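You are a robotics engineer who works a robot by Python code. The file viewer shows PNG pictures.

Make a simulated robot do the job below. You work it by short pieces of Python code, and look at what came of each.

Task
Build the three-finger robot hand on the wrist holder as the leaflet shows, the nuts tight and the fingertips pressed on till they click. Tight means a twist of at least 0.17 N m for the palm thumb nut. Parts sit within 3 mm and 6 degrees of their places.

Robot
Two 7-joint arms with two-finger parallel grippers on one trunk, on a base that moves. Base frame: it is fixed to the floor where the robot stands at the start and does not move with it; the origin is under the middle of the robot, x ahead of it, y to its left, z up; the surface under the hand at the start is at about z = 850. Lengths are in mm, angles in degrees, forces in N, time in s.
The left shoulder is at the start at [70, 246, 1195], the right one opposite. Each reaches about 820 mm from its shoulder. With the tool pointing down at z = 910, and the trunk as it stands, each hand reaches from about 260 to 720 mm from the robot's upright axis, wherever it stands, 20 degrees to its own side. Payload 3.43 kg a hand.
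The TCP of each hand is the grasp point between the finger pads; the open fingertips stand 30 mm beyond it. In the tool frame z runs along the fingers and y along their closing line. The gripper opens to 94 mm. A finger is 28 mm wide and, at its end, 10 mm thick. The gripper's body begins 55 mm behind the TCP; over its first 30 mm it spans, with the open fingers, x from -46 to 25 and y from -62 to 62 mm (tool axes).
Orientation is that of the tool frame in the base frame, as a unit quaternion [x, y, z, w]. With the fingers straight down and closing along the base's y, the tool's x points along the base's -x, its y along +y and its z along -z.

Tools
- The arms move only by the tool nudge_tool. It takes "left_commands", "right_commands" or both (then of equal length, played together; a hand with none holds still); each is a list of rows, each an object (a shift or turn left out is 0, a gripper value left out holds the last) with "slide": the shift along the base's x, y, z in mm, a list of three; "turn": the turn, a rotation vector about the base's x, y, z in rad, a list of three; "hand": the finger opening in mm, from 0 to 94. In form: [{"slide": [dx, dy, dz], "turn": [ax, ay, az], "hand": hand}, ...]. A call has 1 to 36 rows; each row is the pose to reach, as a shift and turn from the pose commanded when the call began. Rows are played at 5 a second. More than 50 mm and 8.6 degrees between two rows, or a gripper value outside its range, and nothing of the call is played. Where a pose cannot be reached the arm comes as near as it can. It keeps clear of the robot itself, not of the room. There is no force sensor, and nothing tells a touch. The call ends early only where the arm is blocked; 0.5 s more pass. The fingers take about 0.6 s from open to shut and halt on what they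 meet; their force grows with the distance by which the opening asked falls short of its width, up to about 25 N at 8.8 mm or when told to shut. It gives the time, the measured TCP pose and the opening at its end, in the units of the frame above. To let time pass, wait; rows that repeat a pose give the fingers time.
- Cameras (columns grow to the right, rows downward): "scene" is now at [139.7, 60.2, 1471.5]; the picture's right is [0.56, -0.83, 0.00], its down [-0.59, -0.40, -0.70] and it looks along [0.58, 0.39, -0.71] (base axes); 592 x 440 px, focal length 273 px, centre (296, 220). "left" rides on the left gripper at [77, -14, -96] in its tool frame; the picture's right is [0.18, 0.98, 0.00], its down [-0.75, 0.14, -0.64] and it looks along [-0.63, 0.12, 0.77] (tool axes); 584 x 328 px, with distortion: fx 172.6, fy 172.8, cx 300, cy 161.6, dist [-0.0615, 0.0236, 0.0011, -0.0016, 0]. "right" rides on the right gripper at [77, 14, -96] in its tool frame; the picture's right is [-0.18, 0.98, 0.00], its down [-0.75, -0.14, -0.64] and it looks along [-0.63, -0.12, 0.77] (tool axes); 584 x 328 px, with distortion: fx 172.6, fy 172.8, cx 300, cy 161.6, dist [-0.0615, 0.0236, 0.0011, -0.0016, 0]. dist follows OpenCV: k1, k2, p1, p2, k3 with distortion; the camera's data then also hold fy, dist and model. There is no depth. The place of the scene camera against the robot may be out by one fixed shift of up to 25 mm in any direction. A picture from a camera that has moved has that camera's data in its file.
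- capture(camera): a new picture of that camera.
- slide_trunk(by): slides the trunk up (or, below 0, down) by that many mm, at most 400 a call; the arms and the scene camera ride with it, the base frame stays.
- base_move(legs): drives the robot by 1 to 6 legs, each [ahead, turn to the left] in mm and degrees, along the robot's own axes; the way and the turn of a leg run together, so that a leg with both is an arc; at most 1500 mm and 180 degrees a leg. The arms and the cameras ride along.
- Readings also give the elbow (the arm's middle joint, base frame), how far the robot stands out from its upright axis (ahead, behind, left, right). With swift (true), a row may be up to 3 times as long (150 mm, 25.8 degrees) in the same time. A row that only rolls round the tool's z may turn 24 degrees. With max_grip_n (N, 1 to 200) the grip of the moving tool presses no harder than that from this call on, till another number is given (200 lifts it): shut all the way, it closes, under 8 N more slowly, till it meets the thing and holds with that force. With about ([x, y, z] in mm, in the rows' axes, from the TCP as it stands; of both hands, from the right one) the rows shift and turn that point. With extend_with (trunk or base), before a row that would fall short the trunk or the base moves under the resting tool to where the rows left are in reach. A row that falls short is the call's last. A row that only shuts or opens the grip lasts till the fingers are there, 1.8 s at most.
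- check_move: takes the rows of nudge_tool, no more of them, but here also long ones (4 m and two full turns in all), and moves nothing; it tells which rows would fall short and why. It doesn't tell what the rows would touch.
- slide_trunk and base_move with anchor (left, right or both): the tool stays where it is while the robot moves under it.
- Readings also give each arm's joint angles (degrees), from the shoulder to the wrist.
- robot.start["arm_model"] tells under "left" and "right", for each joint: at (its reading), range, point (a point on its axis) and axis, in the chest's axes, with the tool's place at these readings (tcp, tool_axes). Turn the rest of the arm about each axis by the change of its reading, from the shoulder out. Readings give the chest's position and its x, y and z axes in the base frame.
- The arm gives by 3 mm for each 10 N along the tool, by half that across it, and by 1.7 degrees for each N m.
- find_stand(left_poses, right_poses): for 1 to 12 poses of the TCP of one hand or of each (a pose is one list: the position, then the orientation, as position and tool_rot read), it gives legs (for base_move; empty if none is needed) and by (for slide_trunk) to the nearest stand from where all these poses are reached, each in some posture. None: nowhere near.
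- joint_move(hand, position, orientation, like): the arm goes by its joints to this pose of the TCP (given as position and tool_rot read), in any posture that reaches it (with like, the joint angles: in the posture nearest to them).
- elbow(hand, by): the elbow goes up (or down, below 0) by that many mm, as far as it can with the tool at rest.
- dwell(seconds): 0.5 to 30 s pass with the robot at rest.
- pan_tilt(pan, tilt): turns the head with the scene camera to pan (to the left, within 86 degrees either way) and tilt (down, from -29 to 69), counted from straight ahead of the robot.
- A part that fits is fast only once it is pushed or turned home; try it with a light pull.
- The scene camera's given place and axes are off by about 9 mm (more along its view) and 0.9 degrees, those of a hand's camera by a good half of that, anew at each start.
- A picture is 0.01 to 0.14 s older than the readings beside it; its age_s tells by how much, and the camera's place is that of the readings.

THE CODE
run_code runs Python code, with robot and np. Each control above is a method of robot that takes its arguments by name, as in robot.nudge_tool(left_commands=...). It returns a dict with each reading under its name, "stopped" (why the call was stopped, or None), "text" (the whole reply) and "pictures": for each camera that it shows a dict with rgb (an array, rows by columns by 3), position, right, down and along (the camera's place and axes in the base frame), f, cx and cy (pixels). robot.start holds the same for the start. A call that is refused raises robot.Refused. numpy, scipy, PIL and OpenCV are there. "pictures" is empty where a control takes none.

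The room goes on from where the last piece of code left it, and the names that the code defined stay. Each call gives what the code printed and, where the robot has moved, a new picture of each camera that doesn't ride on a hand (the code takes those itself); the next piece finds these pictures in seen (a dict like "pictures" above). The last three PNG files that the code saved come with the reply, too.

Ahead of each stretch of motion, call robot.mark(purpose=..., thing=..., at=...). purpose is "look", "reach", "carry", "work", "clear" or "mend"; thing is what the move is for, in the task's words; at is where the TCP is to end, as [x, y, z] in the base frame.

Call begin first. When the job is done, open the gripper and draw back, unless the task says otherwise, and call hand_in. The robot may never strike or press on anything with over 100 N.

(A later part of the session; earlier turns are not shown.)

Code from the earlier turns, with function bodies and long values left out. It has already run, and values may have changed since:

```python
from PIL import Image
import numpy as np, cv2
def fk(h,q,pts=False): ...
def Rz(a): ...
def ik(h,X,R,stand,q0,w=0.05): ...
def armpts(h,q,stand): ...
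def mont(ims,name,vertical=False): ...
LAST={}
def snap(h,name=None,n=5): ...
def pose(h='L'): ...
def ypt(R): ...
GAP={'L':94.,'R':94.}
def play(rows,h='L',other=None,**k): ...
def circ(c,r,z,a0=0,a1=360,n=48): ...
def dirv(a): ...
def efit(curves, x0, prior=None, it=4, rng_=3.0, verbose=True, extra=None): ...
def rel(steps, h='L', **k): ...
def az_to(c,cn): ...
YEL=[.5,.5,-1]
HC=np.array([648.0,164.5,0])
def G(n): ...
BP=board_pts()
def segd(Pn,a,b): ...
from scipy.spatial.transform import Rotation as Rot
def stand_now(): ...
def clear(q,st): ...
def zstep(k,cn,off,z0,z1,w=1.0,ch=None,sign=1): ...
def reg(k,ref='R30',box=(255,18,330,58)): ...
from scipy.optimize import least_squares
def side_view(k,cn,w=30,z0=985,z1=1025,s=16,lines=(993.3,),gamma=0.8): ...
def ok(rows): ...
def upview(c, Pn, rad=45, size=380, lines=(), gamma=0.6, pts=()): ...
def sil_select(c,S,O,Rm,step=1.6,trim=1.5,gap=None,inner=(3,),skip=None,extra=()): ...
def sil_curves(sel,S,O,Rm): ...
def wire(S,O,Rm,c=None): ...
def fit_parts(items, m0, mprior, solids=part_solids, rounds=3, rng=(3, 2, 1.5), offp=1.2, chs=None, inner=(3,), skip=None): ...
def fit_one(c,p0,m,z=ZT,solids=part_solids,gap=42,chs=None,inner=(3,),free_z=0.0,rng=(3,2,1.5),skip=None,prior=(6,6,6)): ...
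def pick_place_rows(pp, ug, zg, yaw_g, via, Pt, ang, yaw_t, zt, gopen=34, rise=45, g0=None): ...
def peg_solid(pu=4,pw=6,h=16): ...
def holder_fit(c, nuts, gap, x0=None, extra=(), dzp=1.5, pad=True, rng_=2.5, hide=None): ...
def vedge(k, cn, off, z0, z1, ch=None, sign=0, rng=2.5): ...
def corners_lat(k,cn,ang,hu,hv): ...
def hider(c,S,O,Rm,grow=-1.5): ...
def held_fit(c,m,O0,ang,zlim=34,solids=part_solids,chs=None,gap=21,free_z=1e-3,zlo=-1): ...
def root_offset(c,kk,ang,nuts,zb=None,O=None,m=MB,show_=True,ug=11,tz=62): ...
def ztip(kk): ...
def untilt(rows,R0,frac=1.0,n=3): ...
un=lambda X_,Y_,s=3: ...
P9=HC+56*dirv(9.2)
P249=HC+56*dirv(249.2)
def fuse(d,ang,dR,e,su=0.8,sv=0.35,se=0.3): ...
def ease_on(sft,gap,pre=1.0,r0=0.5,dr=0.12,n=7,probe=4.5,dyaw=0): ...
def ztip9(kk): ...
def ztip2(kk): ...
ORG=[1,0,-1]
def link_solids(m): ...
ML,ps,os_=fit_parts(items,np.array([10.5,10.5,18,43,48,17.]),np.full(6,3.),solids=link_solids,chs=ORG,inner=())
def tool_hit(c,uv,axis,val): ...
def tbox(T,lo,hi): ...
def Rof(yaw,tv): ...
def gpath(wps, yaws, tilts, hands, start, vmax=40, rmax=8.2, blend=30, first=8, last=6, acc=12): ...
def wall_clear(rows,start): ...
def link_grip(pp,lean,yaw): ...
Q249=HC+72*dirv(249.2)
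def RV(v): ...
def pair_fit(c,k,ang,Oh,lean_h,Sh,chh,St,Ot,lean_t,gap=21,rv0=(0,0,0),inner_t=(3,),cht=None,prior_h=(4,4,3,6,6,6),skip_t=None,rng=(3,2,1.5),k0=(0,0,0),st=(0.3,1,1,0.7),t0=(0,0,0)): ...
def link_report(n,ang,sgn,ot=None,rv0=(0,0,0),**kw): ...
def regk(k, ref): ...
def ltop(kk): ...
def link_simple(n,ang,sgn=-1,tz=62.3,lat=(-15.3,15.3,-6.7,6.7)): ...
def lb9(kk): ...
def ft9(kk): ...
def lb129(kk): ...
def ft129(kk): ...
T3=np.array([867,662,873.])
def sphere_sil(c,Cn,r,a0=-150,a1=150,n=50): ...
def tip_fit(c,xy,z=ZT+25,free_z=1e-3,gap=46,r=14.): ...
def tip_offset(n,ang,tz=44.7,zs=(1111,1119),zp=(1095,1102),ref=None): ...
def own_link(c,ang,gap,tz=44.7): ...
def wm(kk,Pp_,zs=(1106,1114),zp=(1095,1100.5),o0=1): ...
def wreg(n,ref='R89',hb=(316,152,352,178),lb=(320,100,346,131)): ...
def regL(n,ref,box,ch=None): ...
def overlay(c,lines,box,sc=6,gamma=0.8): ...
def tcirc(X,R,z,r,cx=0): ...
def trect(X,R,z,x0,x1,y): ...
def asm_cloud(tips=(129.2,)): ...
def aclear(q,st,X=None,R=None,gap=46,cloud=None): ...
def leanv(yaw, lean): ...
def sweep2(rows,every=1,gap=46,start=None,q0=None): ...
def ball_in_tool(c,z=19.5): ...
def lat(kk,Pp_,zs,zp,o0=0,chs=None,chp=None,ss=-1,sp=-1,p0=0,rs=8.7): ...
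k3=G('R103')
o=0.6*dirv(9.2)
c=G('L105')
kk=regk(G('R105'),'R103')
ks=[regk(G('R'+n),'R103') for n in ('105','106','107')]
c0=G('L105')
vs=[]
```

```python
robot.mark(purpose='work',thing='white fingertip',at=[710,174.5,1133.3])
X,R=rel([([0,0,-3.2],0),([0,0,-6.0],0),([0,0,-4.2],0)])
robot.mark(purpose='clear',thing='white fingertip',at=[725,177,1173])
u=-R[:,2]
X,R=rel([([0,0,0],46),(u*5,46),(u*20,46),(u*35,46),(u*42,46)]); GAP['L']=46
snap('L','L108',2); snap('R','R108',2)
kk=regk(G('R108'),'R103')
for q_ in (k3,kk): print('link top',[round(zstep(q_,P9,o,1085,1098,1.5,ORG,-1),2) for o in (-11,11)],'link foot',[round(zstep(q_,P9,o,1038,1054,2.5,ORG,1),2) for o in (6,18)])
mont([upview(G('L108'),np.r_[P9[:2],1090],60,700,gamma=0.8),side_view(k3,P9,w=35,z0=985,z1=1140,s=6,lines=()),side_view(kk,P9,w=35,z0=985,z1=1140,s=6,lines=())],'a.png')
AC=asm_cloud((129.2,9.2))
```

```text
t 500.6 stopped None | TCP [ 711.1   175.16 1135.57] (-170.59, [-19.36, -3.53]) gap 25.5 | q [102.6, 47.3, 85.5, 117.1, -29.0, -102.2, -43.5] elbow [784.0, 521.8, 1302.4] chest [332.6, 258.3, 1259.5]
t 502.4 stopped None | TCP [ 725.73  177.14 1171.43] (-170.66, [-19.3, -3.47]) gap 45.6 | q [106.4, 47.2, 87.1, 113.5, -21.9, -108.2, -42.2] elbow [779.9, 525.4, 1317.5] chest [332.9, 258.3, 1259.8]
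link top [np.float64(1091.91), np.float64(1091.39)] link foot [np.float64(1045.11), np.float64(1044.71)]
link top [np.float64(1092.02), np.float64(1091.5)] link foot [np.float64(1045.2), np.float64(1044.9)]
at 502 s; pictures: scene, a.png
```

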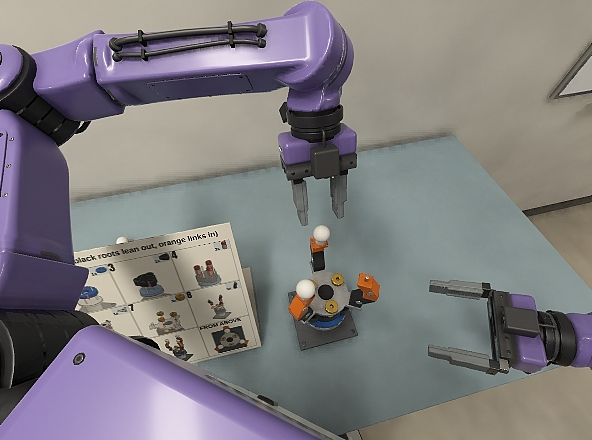

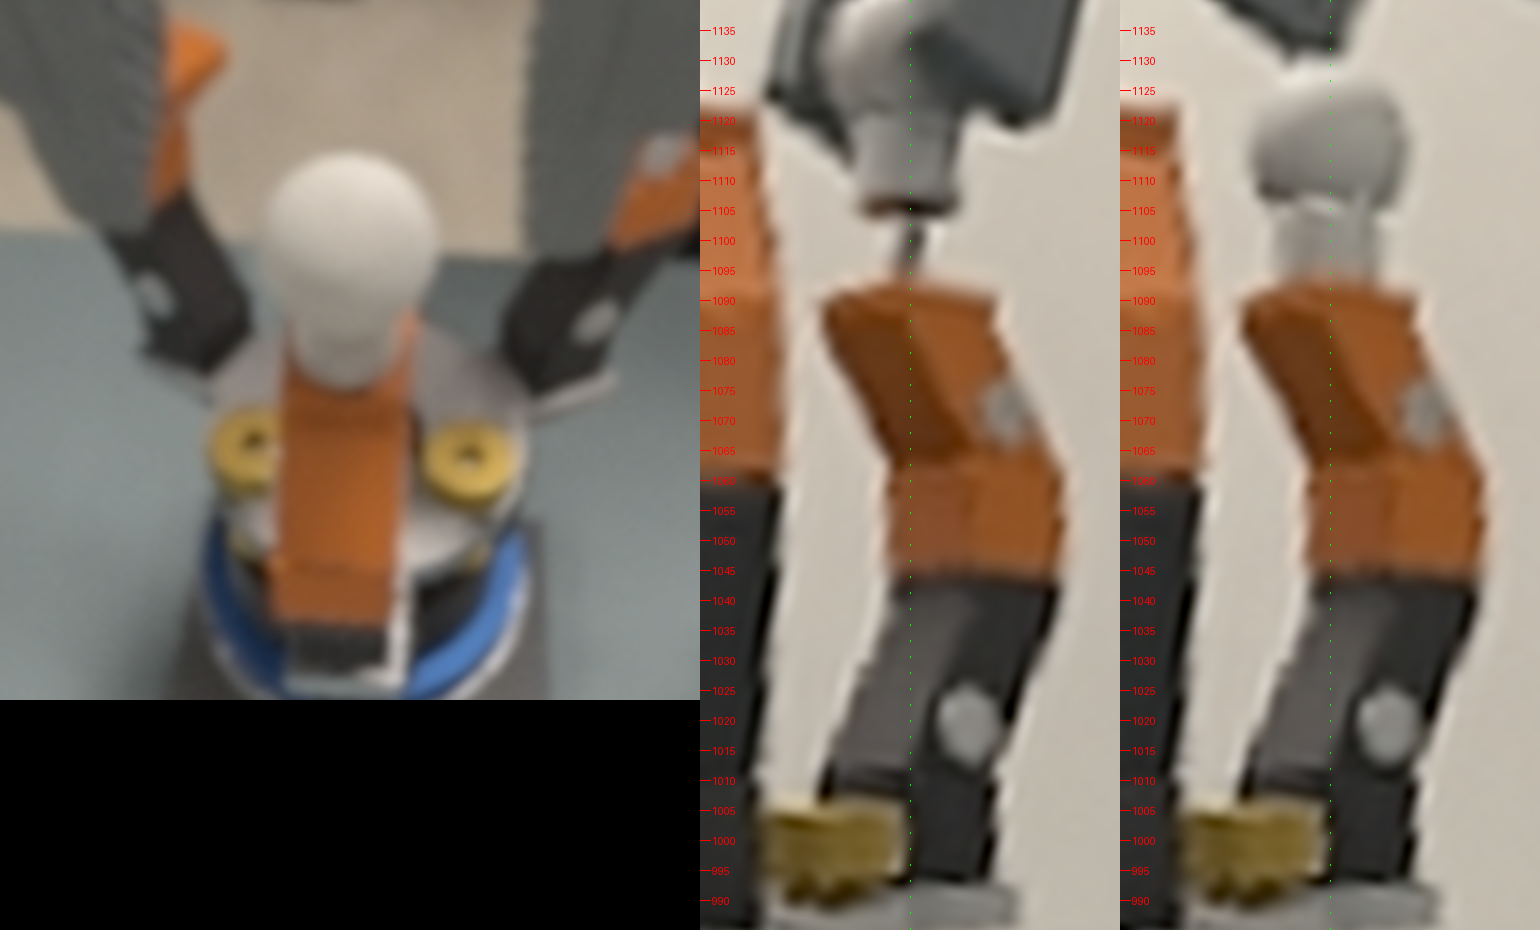

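```python
X,R=pose('L'); y0=ypt(R)[0]; print(T3 if 'T3' in globals() else None, BP.min(0),BP.max(0))
def tip3_rows(yaw,lean,back=50):
    LV3=leanv(yaw,lean); R3_=Rof(yaw,LV3); Xg=np.array([867.8,666,877.3])-R3_@[0,0.35,19]; Xh=Xg-R3_[:,2]*back
    ys=[y0,y0+(yaw-y0)*0.2,y0+(yaw-y0)*0.65,yaw,yaw]; ls=[20,20+(lean-20)*0.3,lean,lean,lean]
    wps=[X,[860,240,1165],[900,440,1080],[Xh[0]+8,Xh[1]-25,Xh[2]+55],Xh]
    rows=gpath(wps,ys,[leanv(a,b) for a,b in zip(ys,ls)],[46]*5,(X,y0,leanv(y0,20)),blend=60,vmax=45)
    return rows,Xg,Xh
def raise_elbow(q,by):
    st=stand_now(); Pp=armpts('left',q,st); X_=Pp[7]; R_=Rz(st[2])@fk('left',q)[1]; z0=Pp[3][2]; best=q
    def res(x,zt):
        P_=armpts('left',x,st); Rr=Rz(st[2])@fk('left',x)[1]
        return np.r_[P_[7]-X_,300*Rot.from_matrix(Rr@R_.T).as_rotvec(),0.3*(P_[3][2]-zt)]
    for zt in np.linspace(z0,z0+by,6)[1:]: best=least_squares(res,best,args=(zt,)).x
    return best
qn=np.array(LAST['r']['left_joint angles'])
for by in (0,110):
    q_=raise_elbow(qn,by) if by else qn
    print('by',by,q_.round(0))
    rows,Xg,Xh=tip3_rows(-130,20,back=0); sweep2(rows,3,q0=q_)
```

```text
[867. 662. 873.] [525.98124949 301.73977265 854.38682094] [ 736.26916937  739.67004367 1117.71398677]
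by 0 [ 106.   47.   87.  114.  -22. -108.  -42.]
0 [ 738.  183. 1171.] [ 106.   48.   87.  112.  -22. -110.  -43.] 0.0 asm [182, 107, 104, 19, 144] leaf [186, 182, 125, 164, 1318] upper 182
3 [ 833.  227. 1166.] [ 105.   54.   85.  100.  -21. -117.  -50.] 0.0 asm [235, 170, 151, 106, 231] leaf [190, 194, 136, 204, 1308] upper 176
6 [ 879.  336. 1124.] [ 102.   71.   83.  101.  -26. -117.  -56.] 0.0 asm [283, 234, 205, 180, 310] leaf [160, 183, 125, 222, 1281] upper 160
9 [ 898.  454. 1071.] [  97.   87.   81.   99.  -33. -113.  -67.] 0.0 asm [354, 316, 282, 276, 395] leaf [120, 188, 131, 240, 1261] upper 143
12 [ 888.  564. 1002.] [  93.   98.   74.   95.  -41. -104.  -83.] 0.0 asm [422, 394, 361, 368, 481] leaf [77, 177, 139, 242, 1251] upper 118
15 [876. 657. 927.] [  90.  100.   64.   81.  -41.  -91. -102.] 0.0 asm [465, 468, 440, 444, 555] leaf [50, 186, 163, 262, 1247] upper 94
17 [872. 671. 895.] [  89.   97.   59.   76.  -40.  -85. -110.] 0.0 asm [465, 478, 450, 454, 566] leaf [44, 192, 177, 275, 1245] upper 88
by 110 [139.  38.  51. 114. -11. -87. -67.]
0 [ 738.  183. 1171.] [138.  39.  50. 112. -11. -88. -68.] 0.0 asm [182, 107, 104, 19, 144] leaf [221, 182, 125, 164, 1427] upper 241
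3 [ 833.  227. 1166.] [136.  44.  45. 100. -11. -96. -73.] 0.0 asm [235, 170, 151, 106, 231] leaf [233, 194, 136, 204, 1405] upper 233
6 [ 879.  336. 1124.] [140.  61.  35. 101. -20. -99. -74.] 0.0 asm [283, 234, 205, 180, 310] leaf [209, 183, 125, 222, 1362] upper 217
9 [ 898.  454. 1071.] [ 147.   84.   28.   99.  -32. -108.  -71.] 0.0 asm [354, 316, 282, 276, 395] leaf [134, 188, 131, 240, 1284] upper 164
12 [ 888.  564. 1002.] [ 143.  106.   36.   95.  -44. -119.  -73.] 0.0 asm [421, 394, 361, 368, 481] leaf [35, 177, 139, 242, 1194] upper 70
15 [876. 657. 927.] [ 146.  116.   33.   81.  -55. -117.  -87.] 0.0 asm [439, 468, 440, 444, 555] leaf [-21, 186, 163, 262, 1155] upper 18
17 [872. 671. 895.] [ 149.  118.   29.   76.  -59. -114.  -93.] 0.0 asm [437, 478, 450, 454, 566] leaf [-28, 192, 177, 275, 1142] upper 2
at 502 s; pictures: none, as the robot has not moved
```

```python
def endq(rows,q0,start=None):
    X0,R0_=pose() if start is None else start; qq=q0.copy(); st=stand_now(); m=1e9
    for w in rows:
        X_=X0+np.array(w['slide']); R_=Rot.from_rotvec(w['turn']).as_matrix()@R0_; qq,e=ik('left',X_,R_,st,qq); m=min(m,min(list(clear(qq,st).values())[:4]))
    return qq,m
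for yaw in (-140,-110,-80,-50):
    for lean in (0,12,20):
        rows,Xg,Xh=tip3_rows(yaw,lean,back=0); qq,m=endq(rows,qn); Pp=armpts('left',qq,stand_now())
        print(yaw,lean,len(rows),qq.round(0),m,clear(qq,stand_now()),Pp[3].round(0),round(min(segd(BP,Pp[2],Pp[3]),segd(BP,Pp[3],Pp[4]))))
```

```text
-140 0 18 [  95.  108.   58.   97.  -74.  -74. -102.] 17 {'fore': 17, 'wrist': 137, 'body': 156, 'cam': 244, 'ez': 1238} [ 574.  726. 1238.] 71
-140 12 18 [  91.  101.   59.   85.  -54.  -81. -111.] 37 {'fore': 37, 'wrist': 175, 'body': 172, 'cam': 270, 'ez': 1244} [ 607.  716. 1244.] 82
-140 20 18 [  86.   95.   61.   75.  -40.  -87. -116.] 49 {'fore': 49, 'wrist': 198, 'body': 184, 'cam': 286, 'ez': 1245} [ 633.  705. 1245.] 92
-110 0 18 [ 98. 108.  56.  97. -75. -75. -72.] 14 {'fore': 14, 'wrist': 137, 'body': 151, 'cam': 215, 'ez': 1235} [ 571.  727. 1235.] 68
-110 12 18 [ 96. 105.  56.  87. -56. -77. -85.] 22 {'fore': 22, 'wrist': 158, 'body': 159, 'cam': 233, 'ez': 1238} [ 584.  723. 1238.] 71
-110 20 18 [ 94. 102.  55.  79. -41. -79. -94.] 29 {'fore': 29, 'wrist': 173, 'body': 165, 'cam': 245, 'ez': 1241} [ 600.  718. 1241.] 75
-80 0 18 [100. 109.  55.  97. -75. -76. -41.] 12 {'fore': 12, 'wrist': 137, 'body': 163, 'cam': 179, 'ez': 1231} [ 570.  727. 1231.] 65
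-80 12 18 [100. 111.  55.  92. -62. -72. -57.] 5 {'fore': 5, 'wrist': 137, 'body': 161, 'cam': 188, 'ez': 1228} [ 557.  729. 1228.] 64
-80 20 18 [101. 112.  53.  87. -51. -70. -67.] 0 {'fore': 0, 'wrist': 138, 'body': 160, 'cam': 195, 'ez': 1227} [ 555.  729. 1227.] 63
-50 0 20 [102. 109.  53.  97. -76. -77. -11.] 9 {'fore': 9, 'wrist': 137, 'body': 160, 'cam': 148, 'ez': 1227} [ 568.  727. 1227.] 62
-50 12 20 [102. 116.  54.  97. -72. -67. -24.] -9 {'fore': -9, 'wrist': 116, 'body': 153, 'cam': 147, 'ez': 1220} [ 535.  731. 1220.] 66
-50 20 20 [103. 120.  53.  97. -67. -61. -35.] -23 {'fore': -23, 'wrist': 104, 'body': 151, 'cam': 148, 'ez': 1215} [ 517.  732. 1215.] 75
at 502 s; pictures: none, as the robot has not moved
```

```python
X,R=pose('L'); y0=ypt(R)[0]; Y3=-142
LV3=leanv(Y3,20); RG3=Rof(Y3,LV3); Xg3=np.array([867.8,666,877.3])-RG3@[0,0.35,19]; Xh=Xg3-RG3[:,2]*70+[-5,-15,0]
ys=[y0,y0+(Y3-y0)*0.15,y0+(Y3-y0)*0.6,Y3]; wps=[X,[850,235,1165],[895,440,1085],Xh]
rows=gpath(wps,ys,[leanv(a,20) for a in ys],[46]*4,(X,y0,leanv(y0,20)),blend=60,vmax=45)
qp=sweep2(rows,3)
robot.mark(purpose='reach',thing='white fingertip',at=Xg3.round(1).tolist())
if ok(rows):
    X,R=play(rows)
    q=np.array(LAST['r']['left_joint angles']); print(clear(q,stand_now()))
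    snap('L','L109',2); c=G('L109')
    x3=tip_fit(c,[867.8,666],z=876.3); print('tip3',x3,'in tool',((x3[:3]-X)@R).round(2))
    mont([upview(c,np.r_[x3[:2],877],50,650,lines=[sphere_sil(c,x3[:3],x3[3],-180,180),circ(x3[:2],8.7,850.3)]),Image.fromarray(c['rgb']).resize((1168,656))],'a.png')
```

```text
0 [ 738.  183. 1171.] [ 106.   48.   87.  112.  -22. -110.  -44.] 0.0 asm [182, 107, 104, 19, 144] leaf [186, 182, 126, 164, 1318] upper 182
3 [ 832.  227. 1166.] [ 105.   53.   85.  100.  -20. -119.  -52.] 0.0 asm [233, 168, 149, 104, 229] leaf [190, 194, 136, 205, 1308] upper 176
6 [ 873.  339. 1124.] [ 101.   71.   84.  102.  -25. -120.  -60.] 0.0 asm [280, 231, 196, 173, 306] leaf [159, 179, 125, 221, 1281] upper 159
9 [ 894.  458. 1075.] [  97.   86.   81.   99.  -31. -118.  -72.] 0.0 asm [352, 316, 275, 271, 393] leaf [123, 189, 136, 245, 1262] upper 144
12 [ 890.  572. 1014.] [  94.   97.   76.   92.  -38. -111.  -90.] 0.0 asm [428, 401, 360, 368, 483] leaf [85, 186, 147, 256, 1252] upper 124
15 [887. 660. 967.] [  92.   99.   70.   80.  -40. -104. -105.] 0.0 asm [468, 476, 438, 444, 559] leaf [67, 195, 167, 272, 1249] upper 109
16 [887. 670. 961.] [  91.   98.   69.   78.  -40. -103. -107.] 0.0 asm [470, 485, 447, 453, 568] leaf [66, 196, 170, 274, 1249] upper 108
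t 506.7 stopped None | TCP [883.82 671.91 961.92] (-142.12, [-15.25, -12.03]) gap 45.6 | q [95.6, 99.8, 65.2, 79.3, -41.2, -103.1, -106.9] elbow [619.1, 713.7, 1246.4] chest [331.6, 258.7, 1261.6]
{'fore': 61, 'wrist': 190, 'body': 164, 'cam': 269, 'ez': 1247}
fit [866.55 665.78 876.3   13.42] med|r| px 0.10 n 55
tip3 [866.55062538 665.77683232 876.3         13.42344429] in tool [12.66 -5.97 86.43]
at 507 s; pictures: scene, a.png
```

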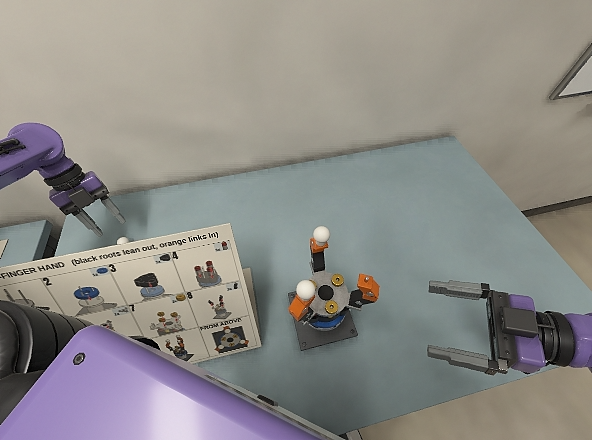

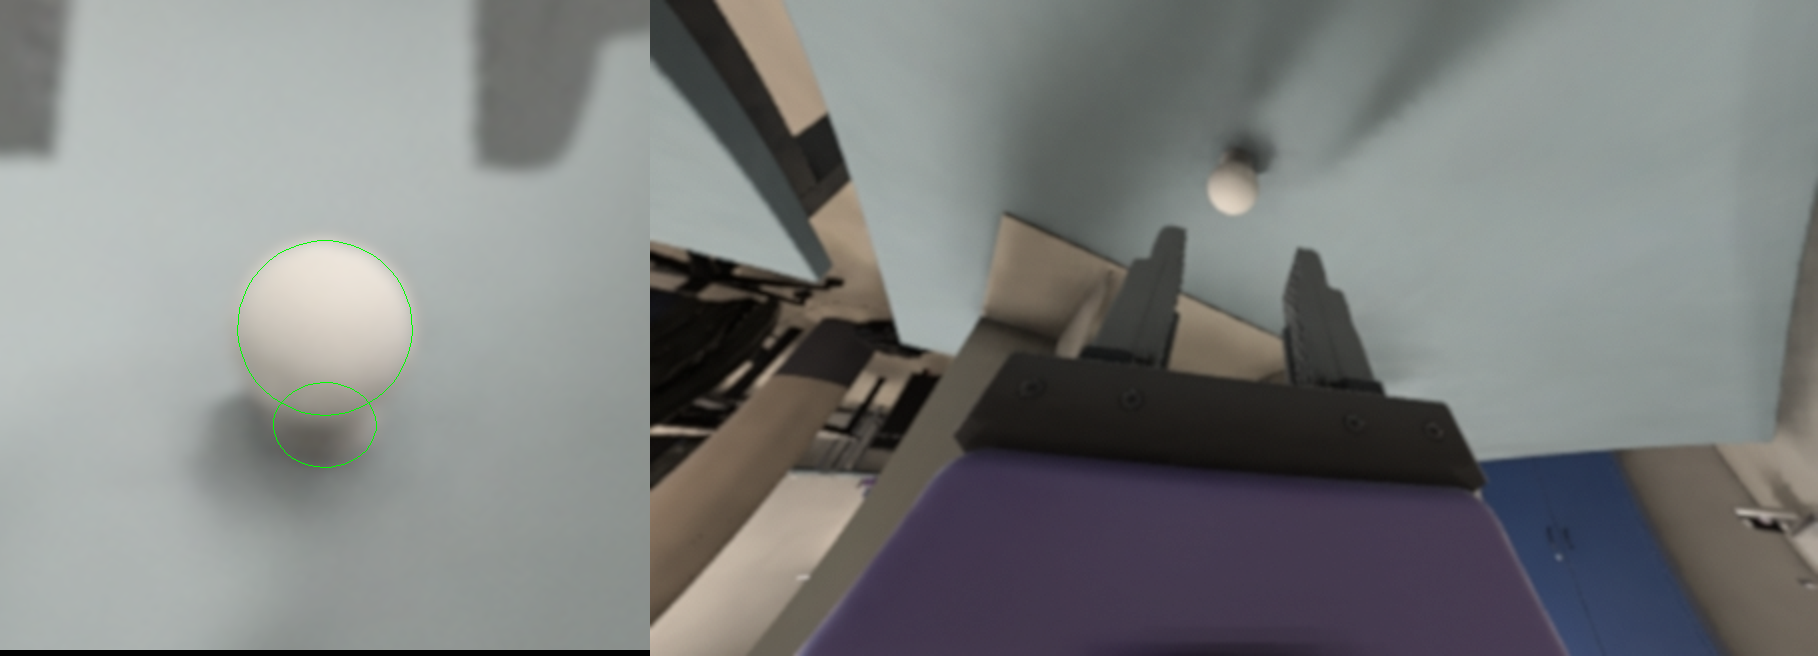

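```python
c=G('L109'); X,R=c['T']; dt_=((x3[:3]-X)@R)-[0,0.35,19]; 
rows=[dict(slide=(R@(dt_*np.array([a,a,b_]))).round(2).tolist(),hand=46) for a,b_ in ((0.35,0.15),(0.8,0.42),(1,0.72),(1,0.92),(1,1))]
sweep2(rows,2)
if ok(rows):
    X,R=play(rows)
    q=np.array(LAST['r']['left_joint angles']); print(clear(q,stand_now()))
    snap('L','L110',2); c=G('L110')
    xx=tip_fit(c,x3[:2],z=x3[2]); print('tip3',xx,'in tool',((xx[:3]-X)@R).round(2))
    c0=G('L100'); cv_=dict(c0); cv_['rgb']=c['rgb']; Pn=np.r_[783.3,140.8,872]
    mont([upview(c,xx[:3],40,600,lines=[sphere_sil(c,xx[:3],xx[3],-180,180),circ(xx[:2],8.7,xx[2]-26)]),upview(cv_,Pn,40,600),upview(c0,Pn,40,600)],'a.png')
```

```text
0 [883. 674. 951.] [  95.   98.   64.   77.  -41. -101. -109.] 0.0 asm [470, 485, 447, 455, 569] leaf [61, 195, 170, 275, 1247] upper 104
2 [876. 674. 912.] [  93.   96.   58.   75.  -41.  -92. -115.] 0.0 asm [464, 480, 443, 452, 566] leaf [53, 198, 181, 284, 1246] upper 96
4 [871. 670. 894.] [  91.   95.   56.   75.  -41.  -87. -118.] 0.0 asm [461, 474, 438, 446, 560] leaf [49, 198, 185, 288, 1245] upper 92
t 508.1 stopped None | TCP [874.23 668.53 892.6 ] (-142.15, [-15.24, -12.1]) gap 45.6 | q [92.2, 95.0, 54.9, 76.1, -41.7, -87.1, -117.3] elbow [634.8, 706.2, 1244.2] chest [331.8, 258.6, 1261.6]
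{'fore': 47, 'wrist': 196, 'body': 183, 'cam': 286, 'ez': 1245}
fit [870.88 667.63 876.3   13.48] med|r| px 0.11 n 42
tip3 [870.88269163 667.63413423 876.29999994  13.48324944] in tool [ 2.54 -1.4  16.41]
at 508 s; pictures: scene, a.png
```

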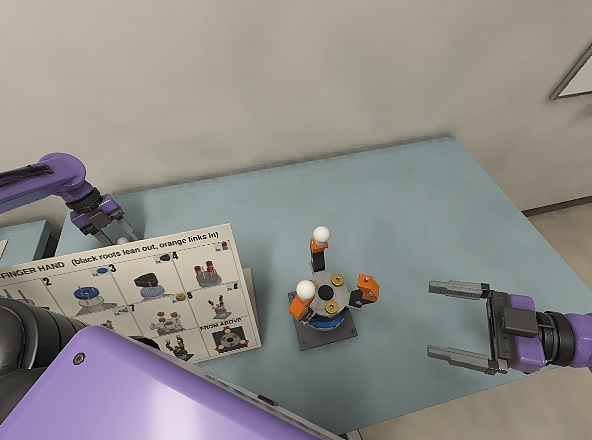

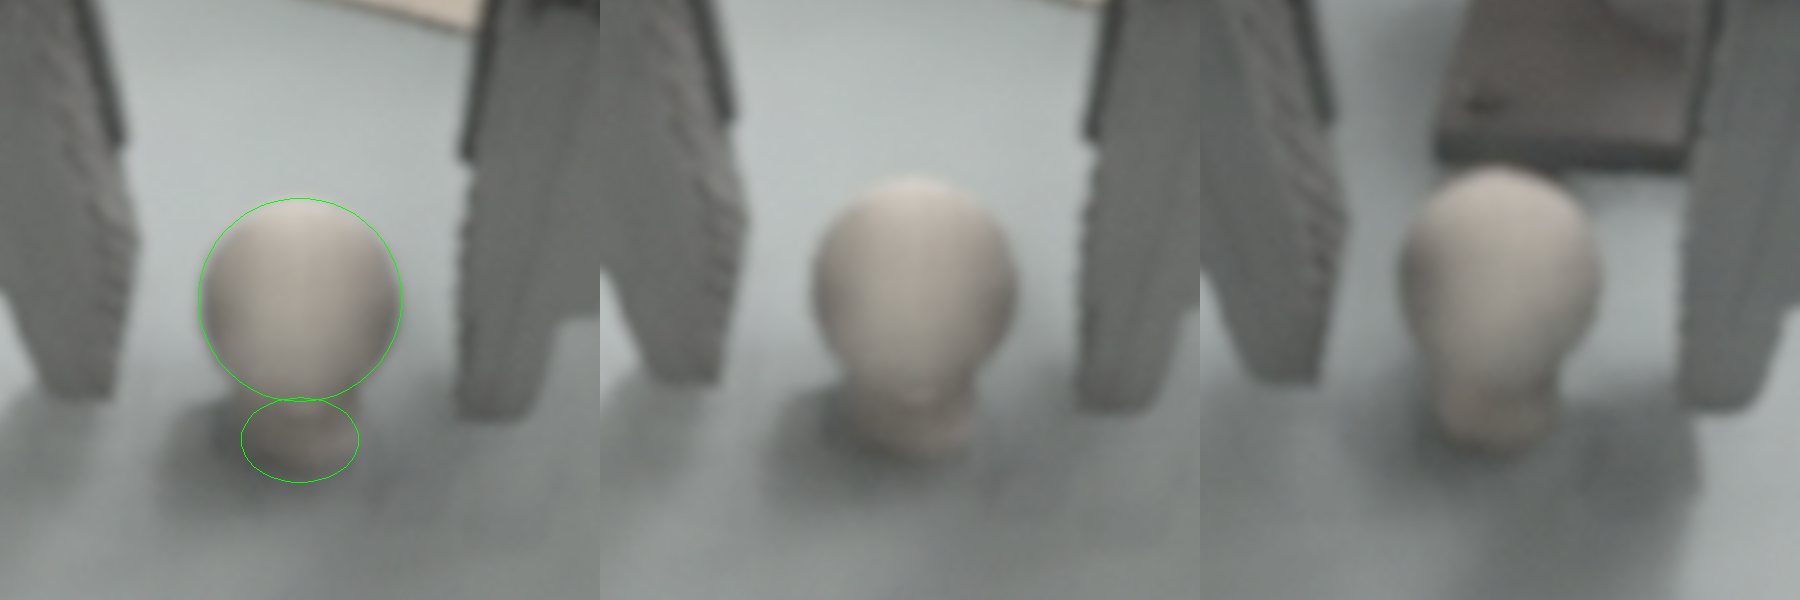

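```python
d=R@[1.4,-1.55,-0.6]
X,R=rel([(d*0.8,38),(d,32),(d,28.5),(d,0)]); GAP['L']=0
snap('L','L111',2); c=G('L111')
xx,bt=ball_in_tool(c); print(xx,bt.round(2))
c0=G('L101'); cv_=dict(c0); cv_['rgb']=c['rgb']; Pn=np.r_[783.3,140.8,870]
mont([upview(cv_,Pn,35,600,gamma=0.8),upview(c0,Pn,35,600,gamma=0.8)],'a.png')
```

```text
t 509.4 stopped None | TCP [873.78 669.44 892.95] (-142.32, [-15.31, -12.13]) gap 25.6 | q [92.2, 94.9, 54.8, 75.6, -41.4, -87.1, -117.7] elbow [635.3, 706.0, 1244.1] chest [331.7, 258.7, 1261.6]
fit [867.04 665.82 874.62  14.57] med|r| px 0.12 n 24
[867.04031665 665.81505258 874.62135614  14.57039124] [-0.85 -1.33 19.8 ]
at 509 s; pictures: scene, a.png
```

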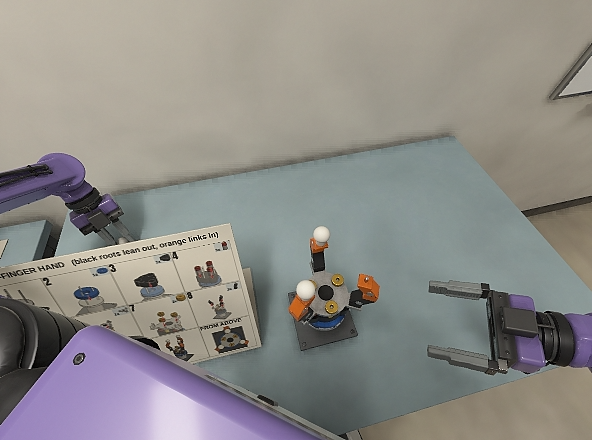

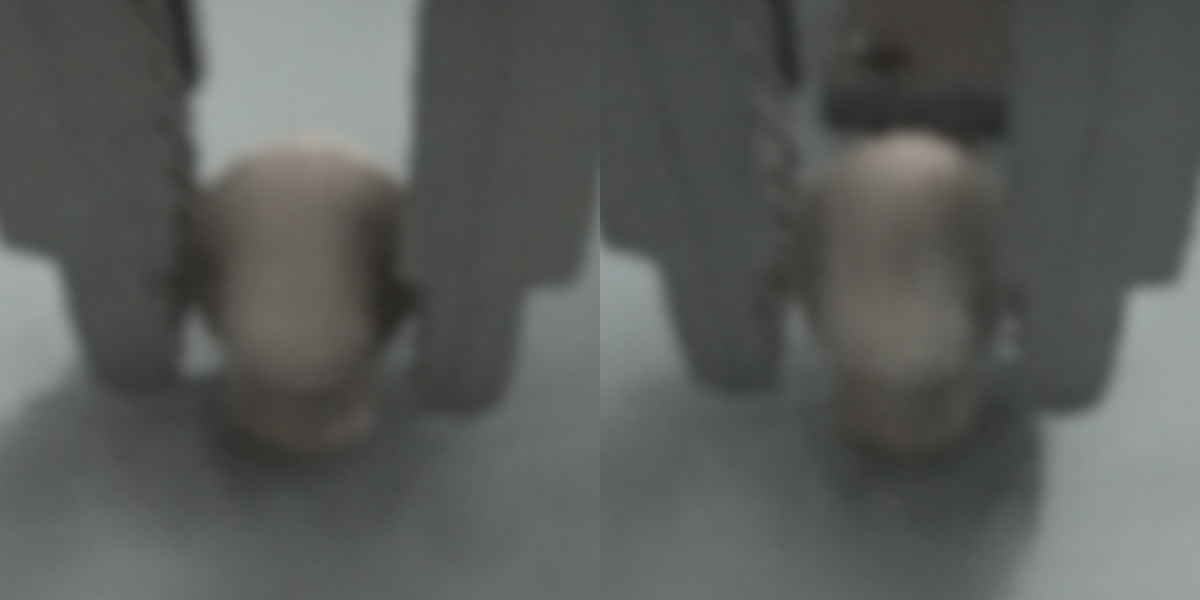

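```python
X,R=pose('L'); y0=ypt(R)[0]; Y4=-200; R4=Rof(Y4,leanv(Y4,20)); BT=np.array([-0.3,0.35,19.3])
Xp=np.r_[P249[:2],1133.3]-R4@BT; print(Xp)
wps=[X,X+[1,-1,20],[888,630,990],[893,440,1090],[845,225,1170],[760,115,1180],[660,108,1172],Xp]
ys=[y0,y0,y0,-155,-178,-193,Y4,Y4]
rows=gpath(wps,ys,[leanv(a,20) for a in ys],[0]*len(ys),(X,y0,leanv(y0,20)),blend=40,vmax=46,first=6,last=4)
print(len(rows)); qp=sweep2(rows,3,gap=26)
print([round(segd(AC,X+np.array(w['slide'])+[-6,0,-18],X+np.array(w['slide'])+[-6,0,-36]))-12 for w in rows][-12:])
robot.mark(purpose='carry',thing='white fingertip',at=(Xp-[0,0,17]).round(1).tolist())
print(ok(rows))
```

```text
[ 634.70152426  110.12456527 1151.33346154]
21
0 [874. 669. 905.] [  93.   95.   56.   76.  -42.  -90. -116.] 0.0 asm [462, 474, 438, 450, 560] leaf [51, 198, 182, 285, 1245] upper 94
3 [888. 619. 995.] [  98.   99.   70.   87.  -40. -109.  -95.] 0.0 asm [457, 442, 403, 413, 526] leaf [74, 189, 154, 260, 1249] upper 115
6 [ 891.  498. 1059.] [ 101.   91.   75.   98.  -34. -117.  -77.] 0.0 asm [377, 343, 302, 308, 422] leaf [110, 186, 136, 247, 1259] upper 139
9 [ 878.  374. 1114.] [ 105.   75.   78.  102.  -26. -121.  -66.] 0.0 asm [297, 254, 213, 200, 327] leaf [155, 182, 130, 230, 1282] upper 162
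12 [ 850.  249. 1161.] [ 108.   54.   80.   97.  -18. -122.  -63.] 0.0 asm [246, 184, 157, 121, 249] leaf [196, 198, 140, 222, 1316] upper 182
15 [ 777.  137. 1178.] [ 108.   34.   83.   93.  -15. -120.  -63.] 0.0 asm [200, 136, 125, 53, 182] leaf [203, 237, 179, 245, 1336] upper 194
18 [ 662.  109. 1170.] [ 107.   26.   86.  105.  -18. -111.  -58.] 0.0 asm [164, 109, 86, 34, 118] leaf [193, 247, 197, 240, 1341] upper 198
20 [ 635.  110. 1151.] [ 105.   25.   86.  109.  -22. -107.  -57.] 0.0 asm [145, 96, 67, 17, 95] leaf [180, 240, 192, 230, 1333] upper 193
[220, 185, 154, 131, 104, 72, 55, 46, 43, 28, 8, 0]
True
at 509 s; pictures: scene
```

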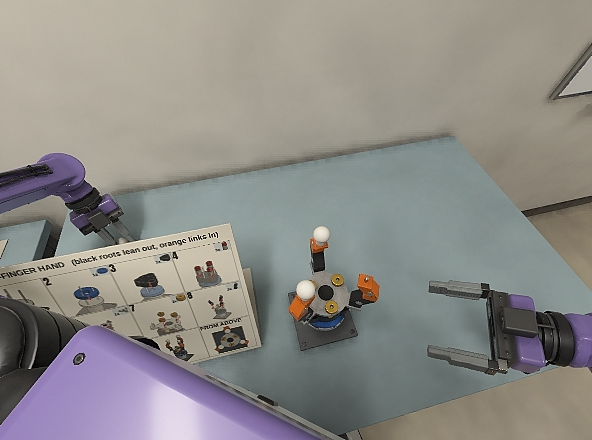

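```python
X,R=play(rows)
snap('L','L112',3); snap('R','R112',3); c=G('L112'); k=G('R112')
mont([side_view(c,P249,w=30,z0=1070,z1=1145,s=11,lines=()),side_view(k,P249,w=30,z0=1070,z1=1145,s=11,lines=())],'a.png')
print(az_to(c,P249),az_to(k,P249),c['position'],k['position'])
```

```text
t 514.0 stopped None | TCP [ 634.42  110.68 1151.74] (160.51, [-18.4, 6.44]) gap 25.6 | q [101.7, 25.1, 90.4, 109.4, -22.5, -110.6, -52.1] elbow [787.8, 411.6, 1315.6] chest [333.2, 259.7, 1258.0]
-14.424462004940887 -116.70082243661155 [ 740.92226558   83.13418169 1223.76227321] [ 512.86894456 -116.9813517  1014.48284291]
at 514 s; pictures: scene, a.png
```

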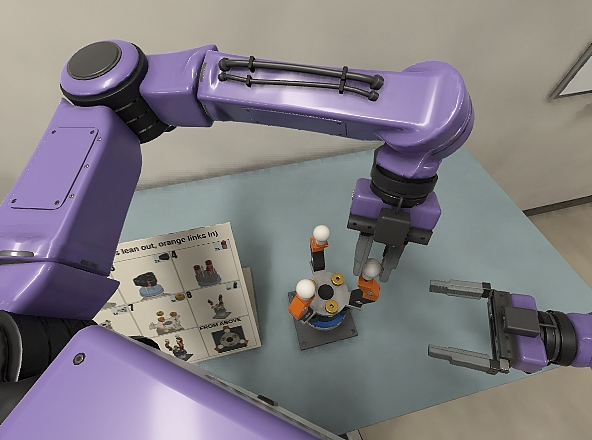

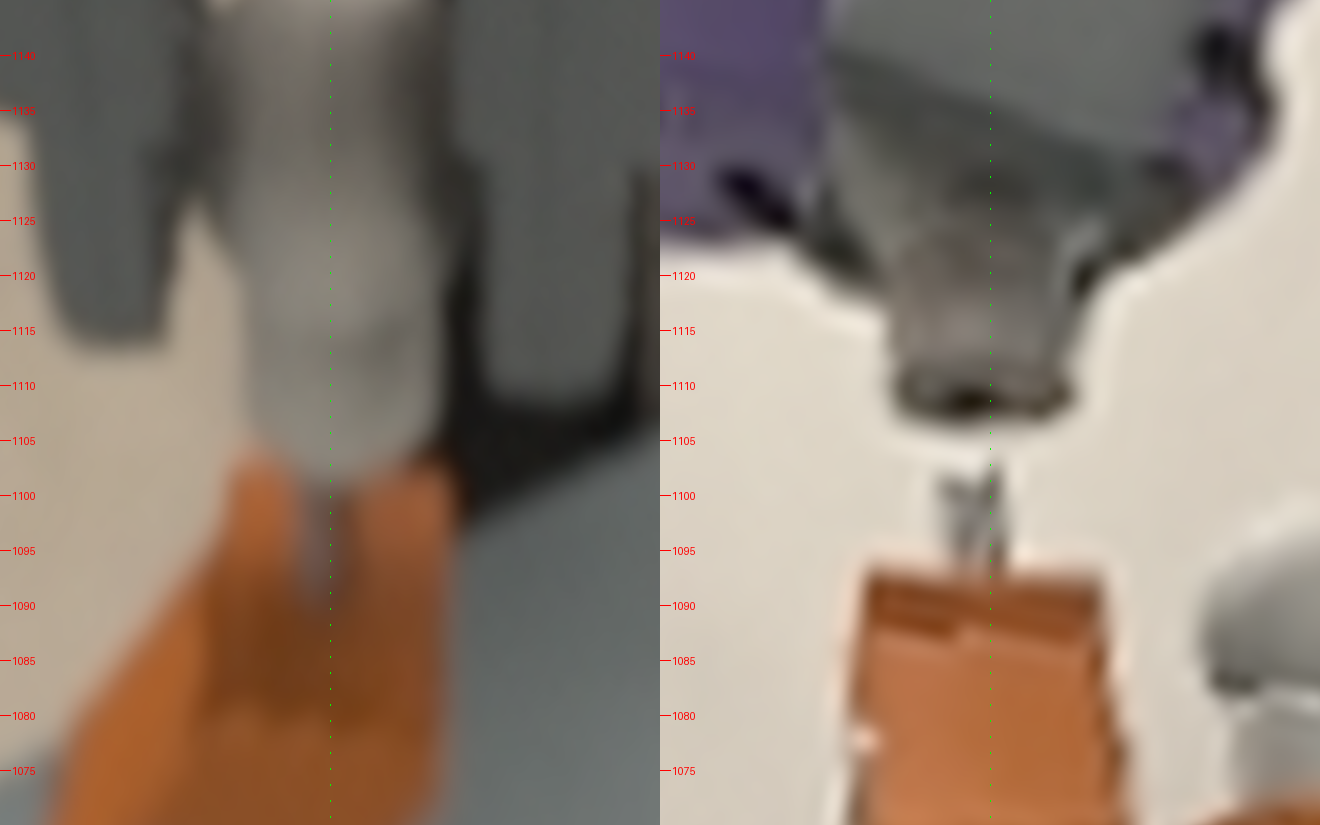

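```python
def meas249(n,dz=0,o_w=-0.7,o_o=1.2):
    c=G('L'+n); k=G('R'+n)
    zs=(1109+dz,1116+dz)
    sl,sr=vedge(k,P249,o_w-8.5,*zs,rng=3,sign=-1),vedge(k,P249,o_w+8.5,*zs,rng=3,sign=1)
    pl,pr_=vedge(k,P249,-3.9,1094.5,1101,rng=2.2,sign=-1),vedge(k,P249,2,1094.5,1101,rng=2.2,sign=1)
    ll,lr=vedge(k,P249,-11.5,1084,1091,rng=3,sign=-1),vedge(k,P249,10.5,1084,1091,rng=3,sign=1)
    print('watcher stem %.2f %.2f c %.2f | pin %.2f %.2f c %.2f | link %.2f %.2f c %.2f'%(sl,sr,(sl+sr)/2,pl,pr_,(pl+pr_)/2,ll,lr,(ll+lr)/2))
    f_=dirv(az_to(k,P249)); print(' stem far edge %.2f pin top %.2f link near edge %.2f'%(zstep(k,P249-8.3*f_,o_w,1104+dz,1114+dz,2.5,None,-1),zstep(k,P249+2*f_,-1,1099,1106,2.0,None,1),zstep(k,P249+10*f_,-7,1086,1096,2.0,None,1)))
    zs=(1108+dz,1117+dz)
    sl,sr=vedge(c,P249,o_o-9,*zs,rng=3,sign=-1),vedge(c,P249,o_o+9,*zs,rng=3,sign=-1)
    zp=(1091.5,1098+dz*0.8)
    pl,pr_=vedge(c,P249,-3.2,*zp,ch=ORG,rng=2.2,sign=-1),vedge(c,P249,2.8,*zp,ch=ORG,rng=2.2,sign=1)
    print('own stem %.2f %.2f c %.2f | pin %.2f %.2f c %.2f | link inner edge %.2f'%(sl,sr,(sl+sr)/2,pl,pr_,(pl+pr_)/2,vedge(c,P249,11.2,1084,1094,ch=ORG,rng=3,sign=-1)))
meas249('112')
c=G('L112'); X,R=c['T']; print('ball by model, own lateral',((X+R@BT-P249)@dirv(az_to(c,P249)+90)).round(2),'watcher lateral',((X+R@BT-P249)@dirv(az_to(G('R112'),P249)+90)).round(2))
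xl=fit_one(c,np.r_[Q249[:2],69.2],ML,z=1045.3,solids=link_solids,chs=ORG,inner=(),gap=24,skip=lambda Pn,Pw:(Pw[:,2]>1088)&((Pw-P249)@dirv(az_to(c,P249))<2),prior=(4,4,1.0),rng=(3.5,2.5,1.5))
pin=xl[:2]+16*dirv(xl[2])[:2]; print('pin from link fit',pin,((pin-P249[:2])@dirv(az_to(c,P249)+90)[:2]).round(2))
upview(c,np.r_[P249[:2],1085],45,800,gamma=0.8,lines=wire(link_solids(ML),np.r_[xl[:2],1045.3],Rz(xl[2]),c)+[circ(pin,3,1090.5)]).save('a.png')
```

```text
watcher stem -9.32 8.02 c -0.65 | pin -4.29 1.55 c -1.37 | link -12.15 10.74 c -0.70
 stem far edge 1109.21 pin top 1101.13 link near edge 1089.90
own stem -8.04 9.99 c 0.98 | pin -3.25 1.78 c -0.73 | link inner edge 10.61
ball by model, own lateral 0.38 watcher lateral -0.45
fit [621.61  97.19  69.22   0.  ] med|r| px 0.19 n 120
pin from link fit [627.28984768 112.14839043] -0.21
at 514 s; pictures: a.png
```

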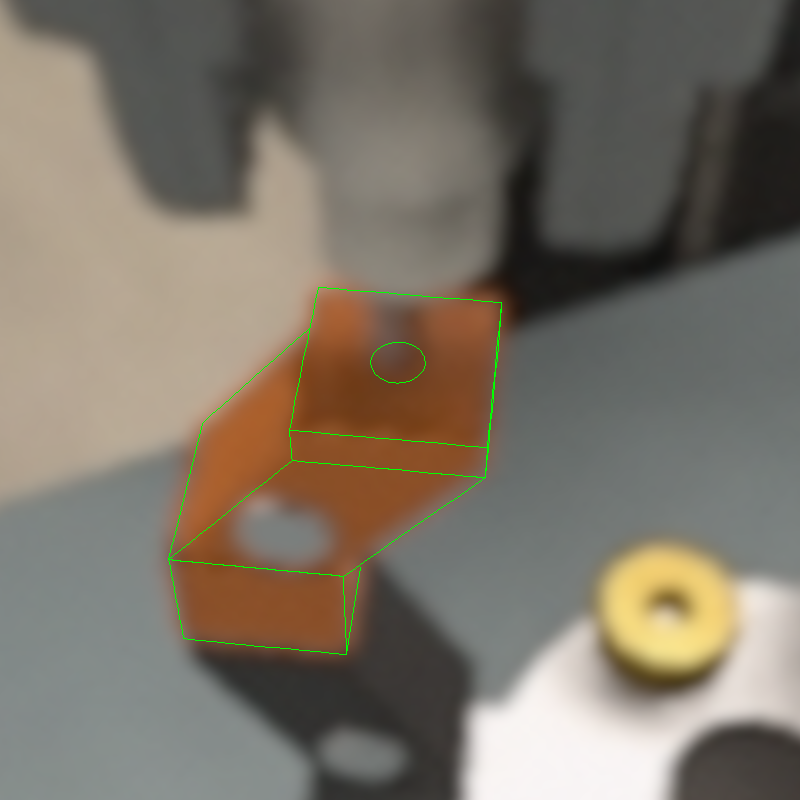

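```python
d=np.array([-1.07,-0.91,0])
X,R=rel([(d*0.7+[0,0,-2.2],0),(d+[0,0,-4.2],0)])
snap('L','L113',3); snap('R','R113',3); c=G('L113'); k=G('R113')
meas249('113',dz=-4,o_w=-1.2,o_o=0)
X,R=c['T']; e_o=dirv(az_to(c,P249)+90); print('ball by model, own lateral',((X+R@BT-P249)@e_o).round(2))
xl=fit_one(c,np.r_[Q249[:2],69.2],ML,z=1045.3,solids=link_solids,chs=ORG,inner=(),gap=24,skip=lambda Pn,Pw:(Pw[:,2]>1088)&((Pw-P249)@dirv(az_to(c,P249))<2),prior=(4,4,1.0),rng=(3.5,2.5,1.5))
pin=xl[:2]+16*dirv(xl[2])[:2]; print('pin from link fit',pin,((pin-P249[:2])@e_o[:2]).round(2))
mont([side_view(c,P249,w=25,z0=1070,z1=1140,s=12,lines=()),side_view(k,P249,w=25,z0=1070,z1=1140,s=12,lines=())],'a.png')
```

```text
t 514.9 stopped None | TCP [ 633.89  109.7  1146.89] (160.45, [-18.34, 6.34]) gap 25.6 | q [101.3, 25.0, 90.2, 109.6, -23.2, -110.1, -52.2] elbow [790.2, 408.3, 1309.5] chest [333.4, 259.4, 1258.0]
watcher stem -10.22 6.80 c -1.71 | pin -4.58 1.46 c -1.56 | link -12.04 10.83 c -0.61
 stem far edge 1105.82 pin top 1105.51 link near edge 1089.99
own stem -9.20 8.82 c -0.19 | pin -2.71 2.93 c 0.11 | link inner edge 10.75
ball by model, own lateral -0.74
fit [622.82  96.74  68.53  -0.  ] med|r| px 0.14 n 120
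pin from link fit [628.67594423 111.62510675] -0.36
at 515 s; pictures: scene, a.png
```

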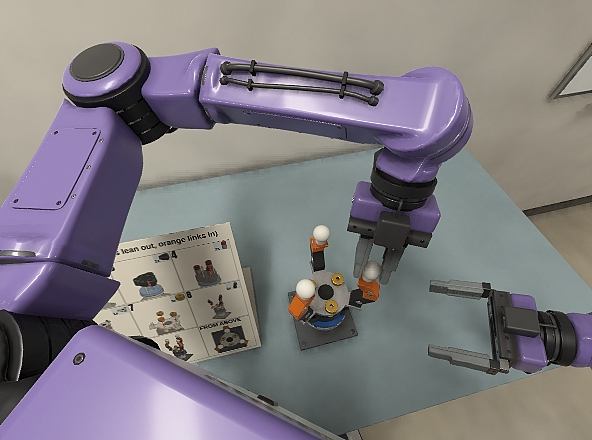

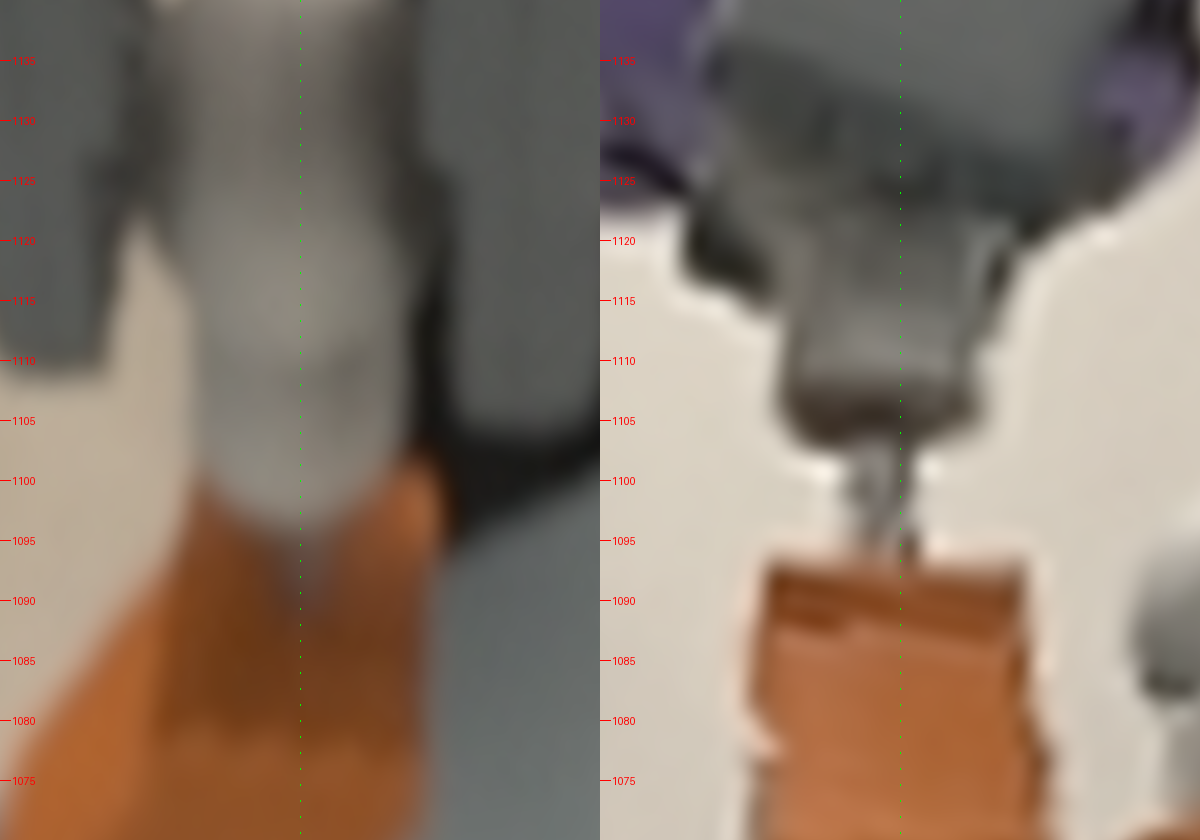

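```python
cen=np.array([0.33,0.22,0]); gp=2.3; z=-(gp+0.7)
steps=[(cen+[0,-0.1,-gp+0.2],0),(cen+[0,0,z],0)]+[(cen+(0.4+0.09*i)*dirv(20+72*i)+[0,0,z],0) for i in range(6)]+[(cen+[0,0,z-0.3],0),(cen+[0,0,-gp-3.2],0)]
X,R=rel(steps)
snap('L','L114',2); snap('R','R114',2); c=G('L114'); k=G('R114')
kk=regk(k,'R113'); k3=G('R113'); f_=dirv(az_to(k3,P249))
print('stem low edge',[round(zstep(q_,P249,o,1094,1108,1.2,None,-1),2) for q_ in (k3,kk) for o in (-7.5,4.5)])
mont([side_view(c,P249,w=25,z0=1070,z1=1140,s=12,lines=()),side_view(k3,P249,w=25,z0=1070,z1=1140,s=12,lines=()),side_view(kk,P249,w=25,z0=1070,z1=1140,s=12,lines=())],'a.png')
```

```text
t 517.3 stopped None | TCP [ 633.03  109.52 1143.51] (160.46, [-18.32, 6.49]) gap 25.6 | q [100.9, 25.1, 90.0, 109.7, -23.9, -109.7, -52.5] elbow [789.3, 410.2, 1310.5] chest [333.4, 259.4, 1258.0]
stem low edge [np.float64(1102.42), np.float64(1103.39), np.float64(1098.81), np.float64(1098.78)]
at 517 s; pictures: scene, a.png
```

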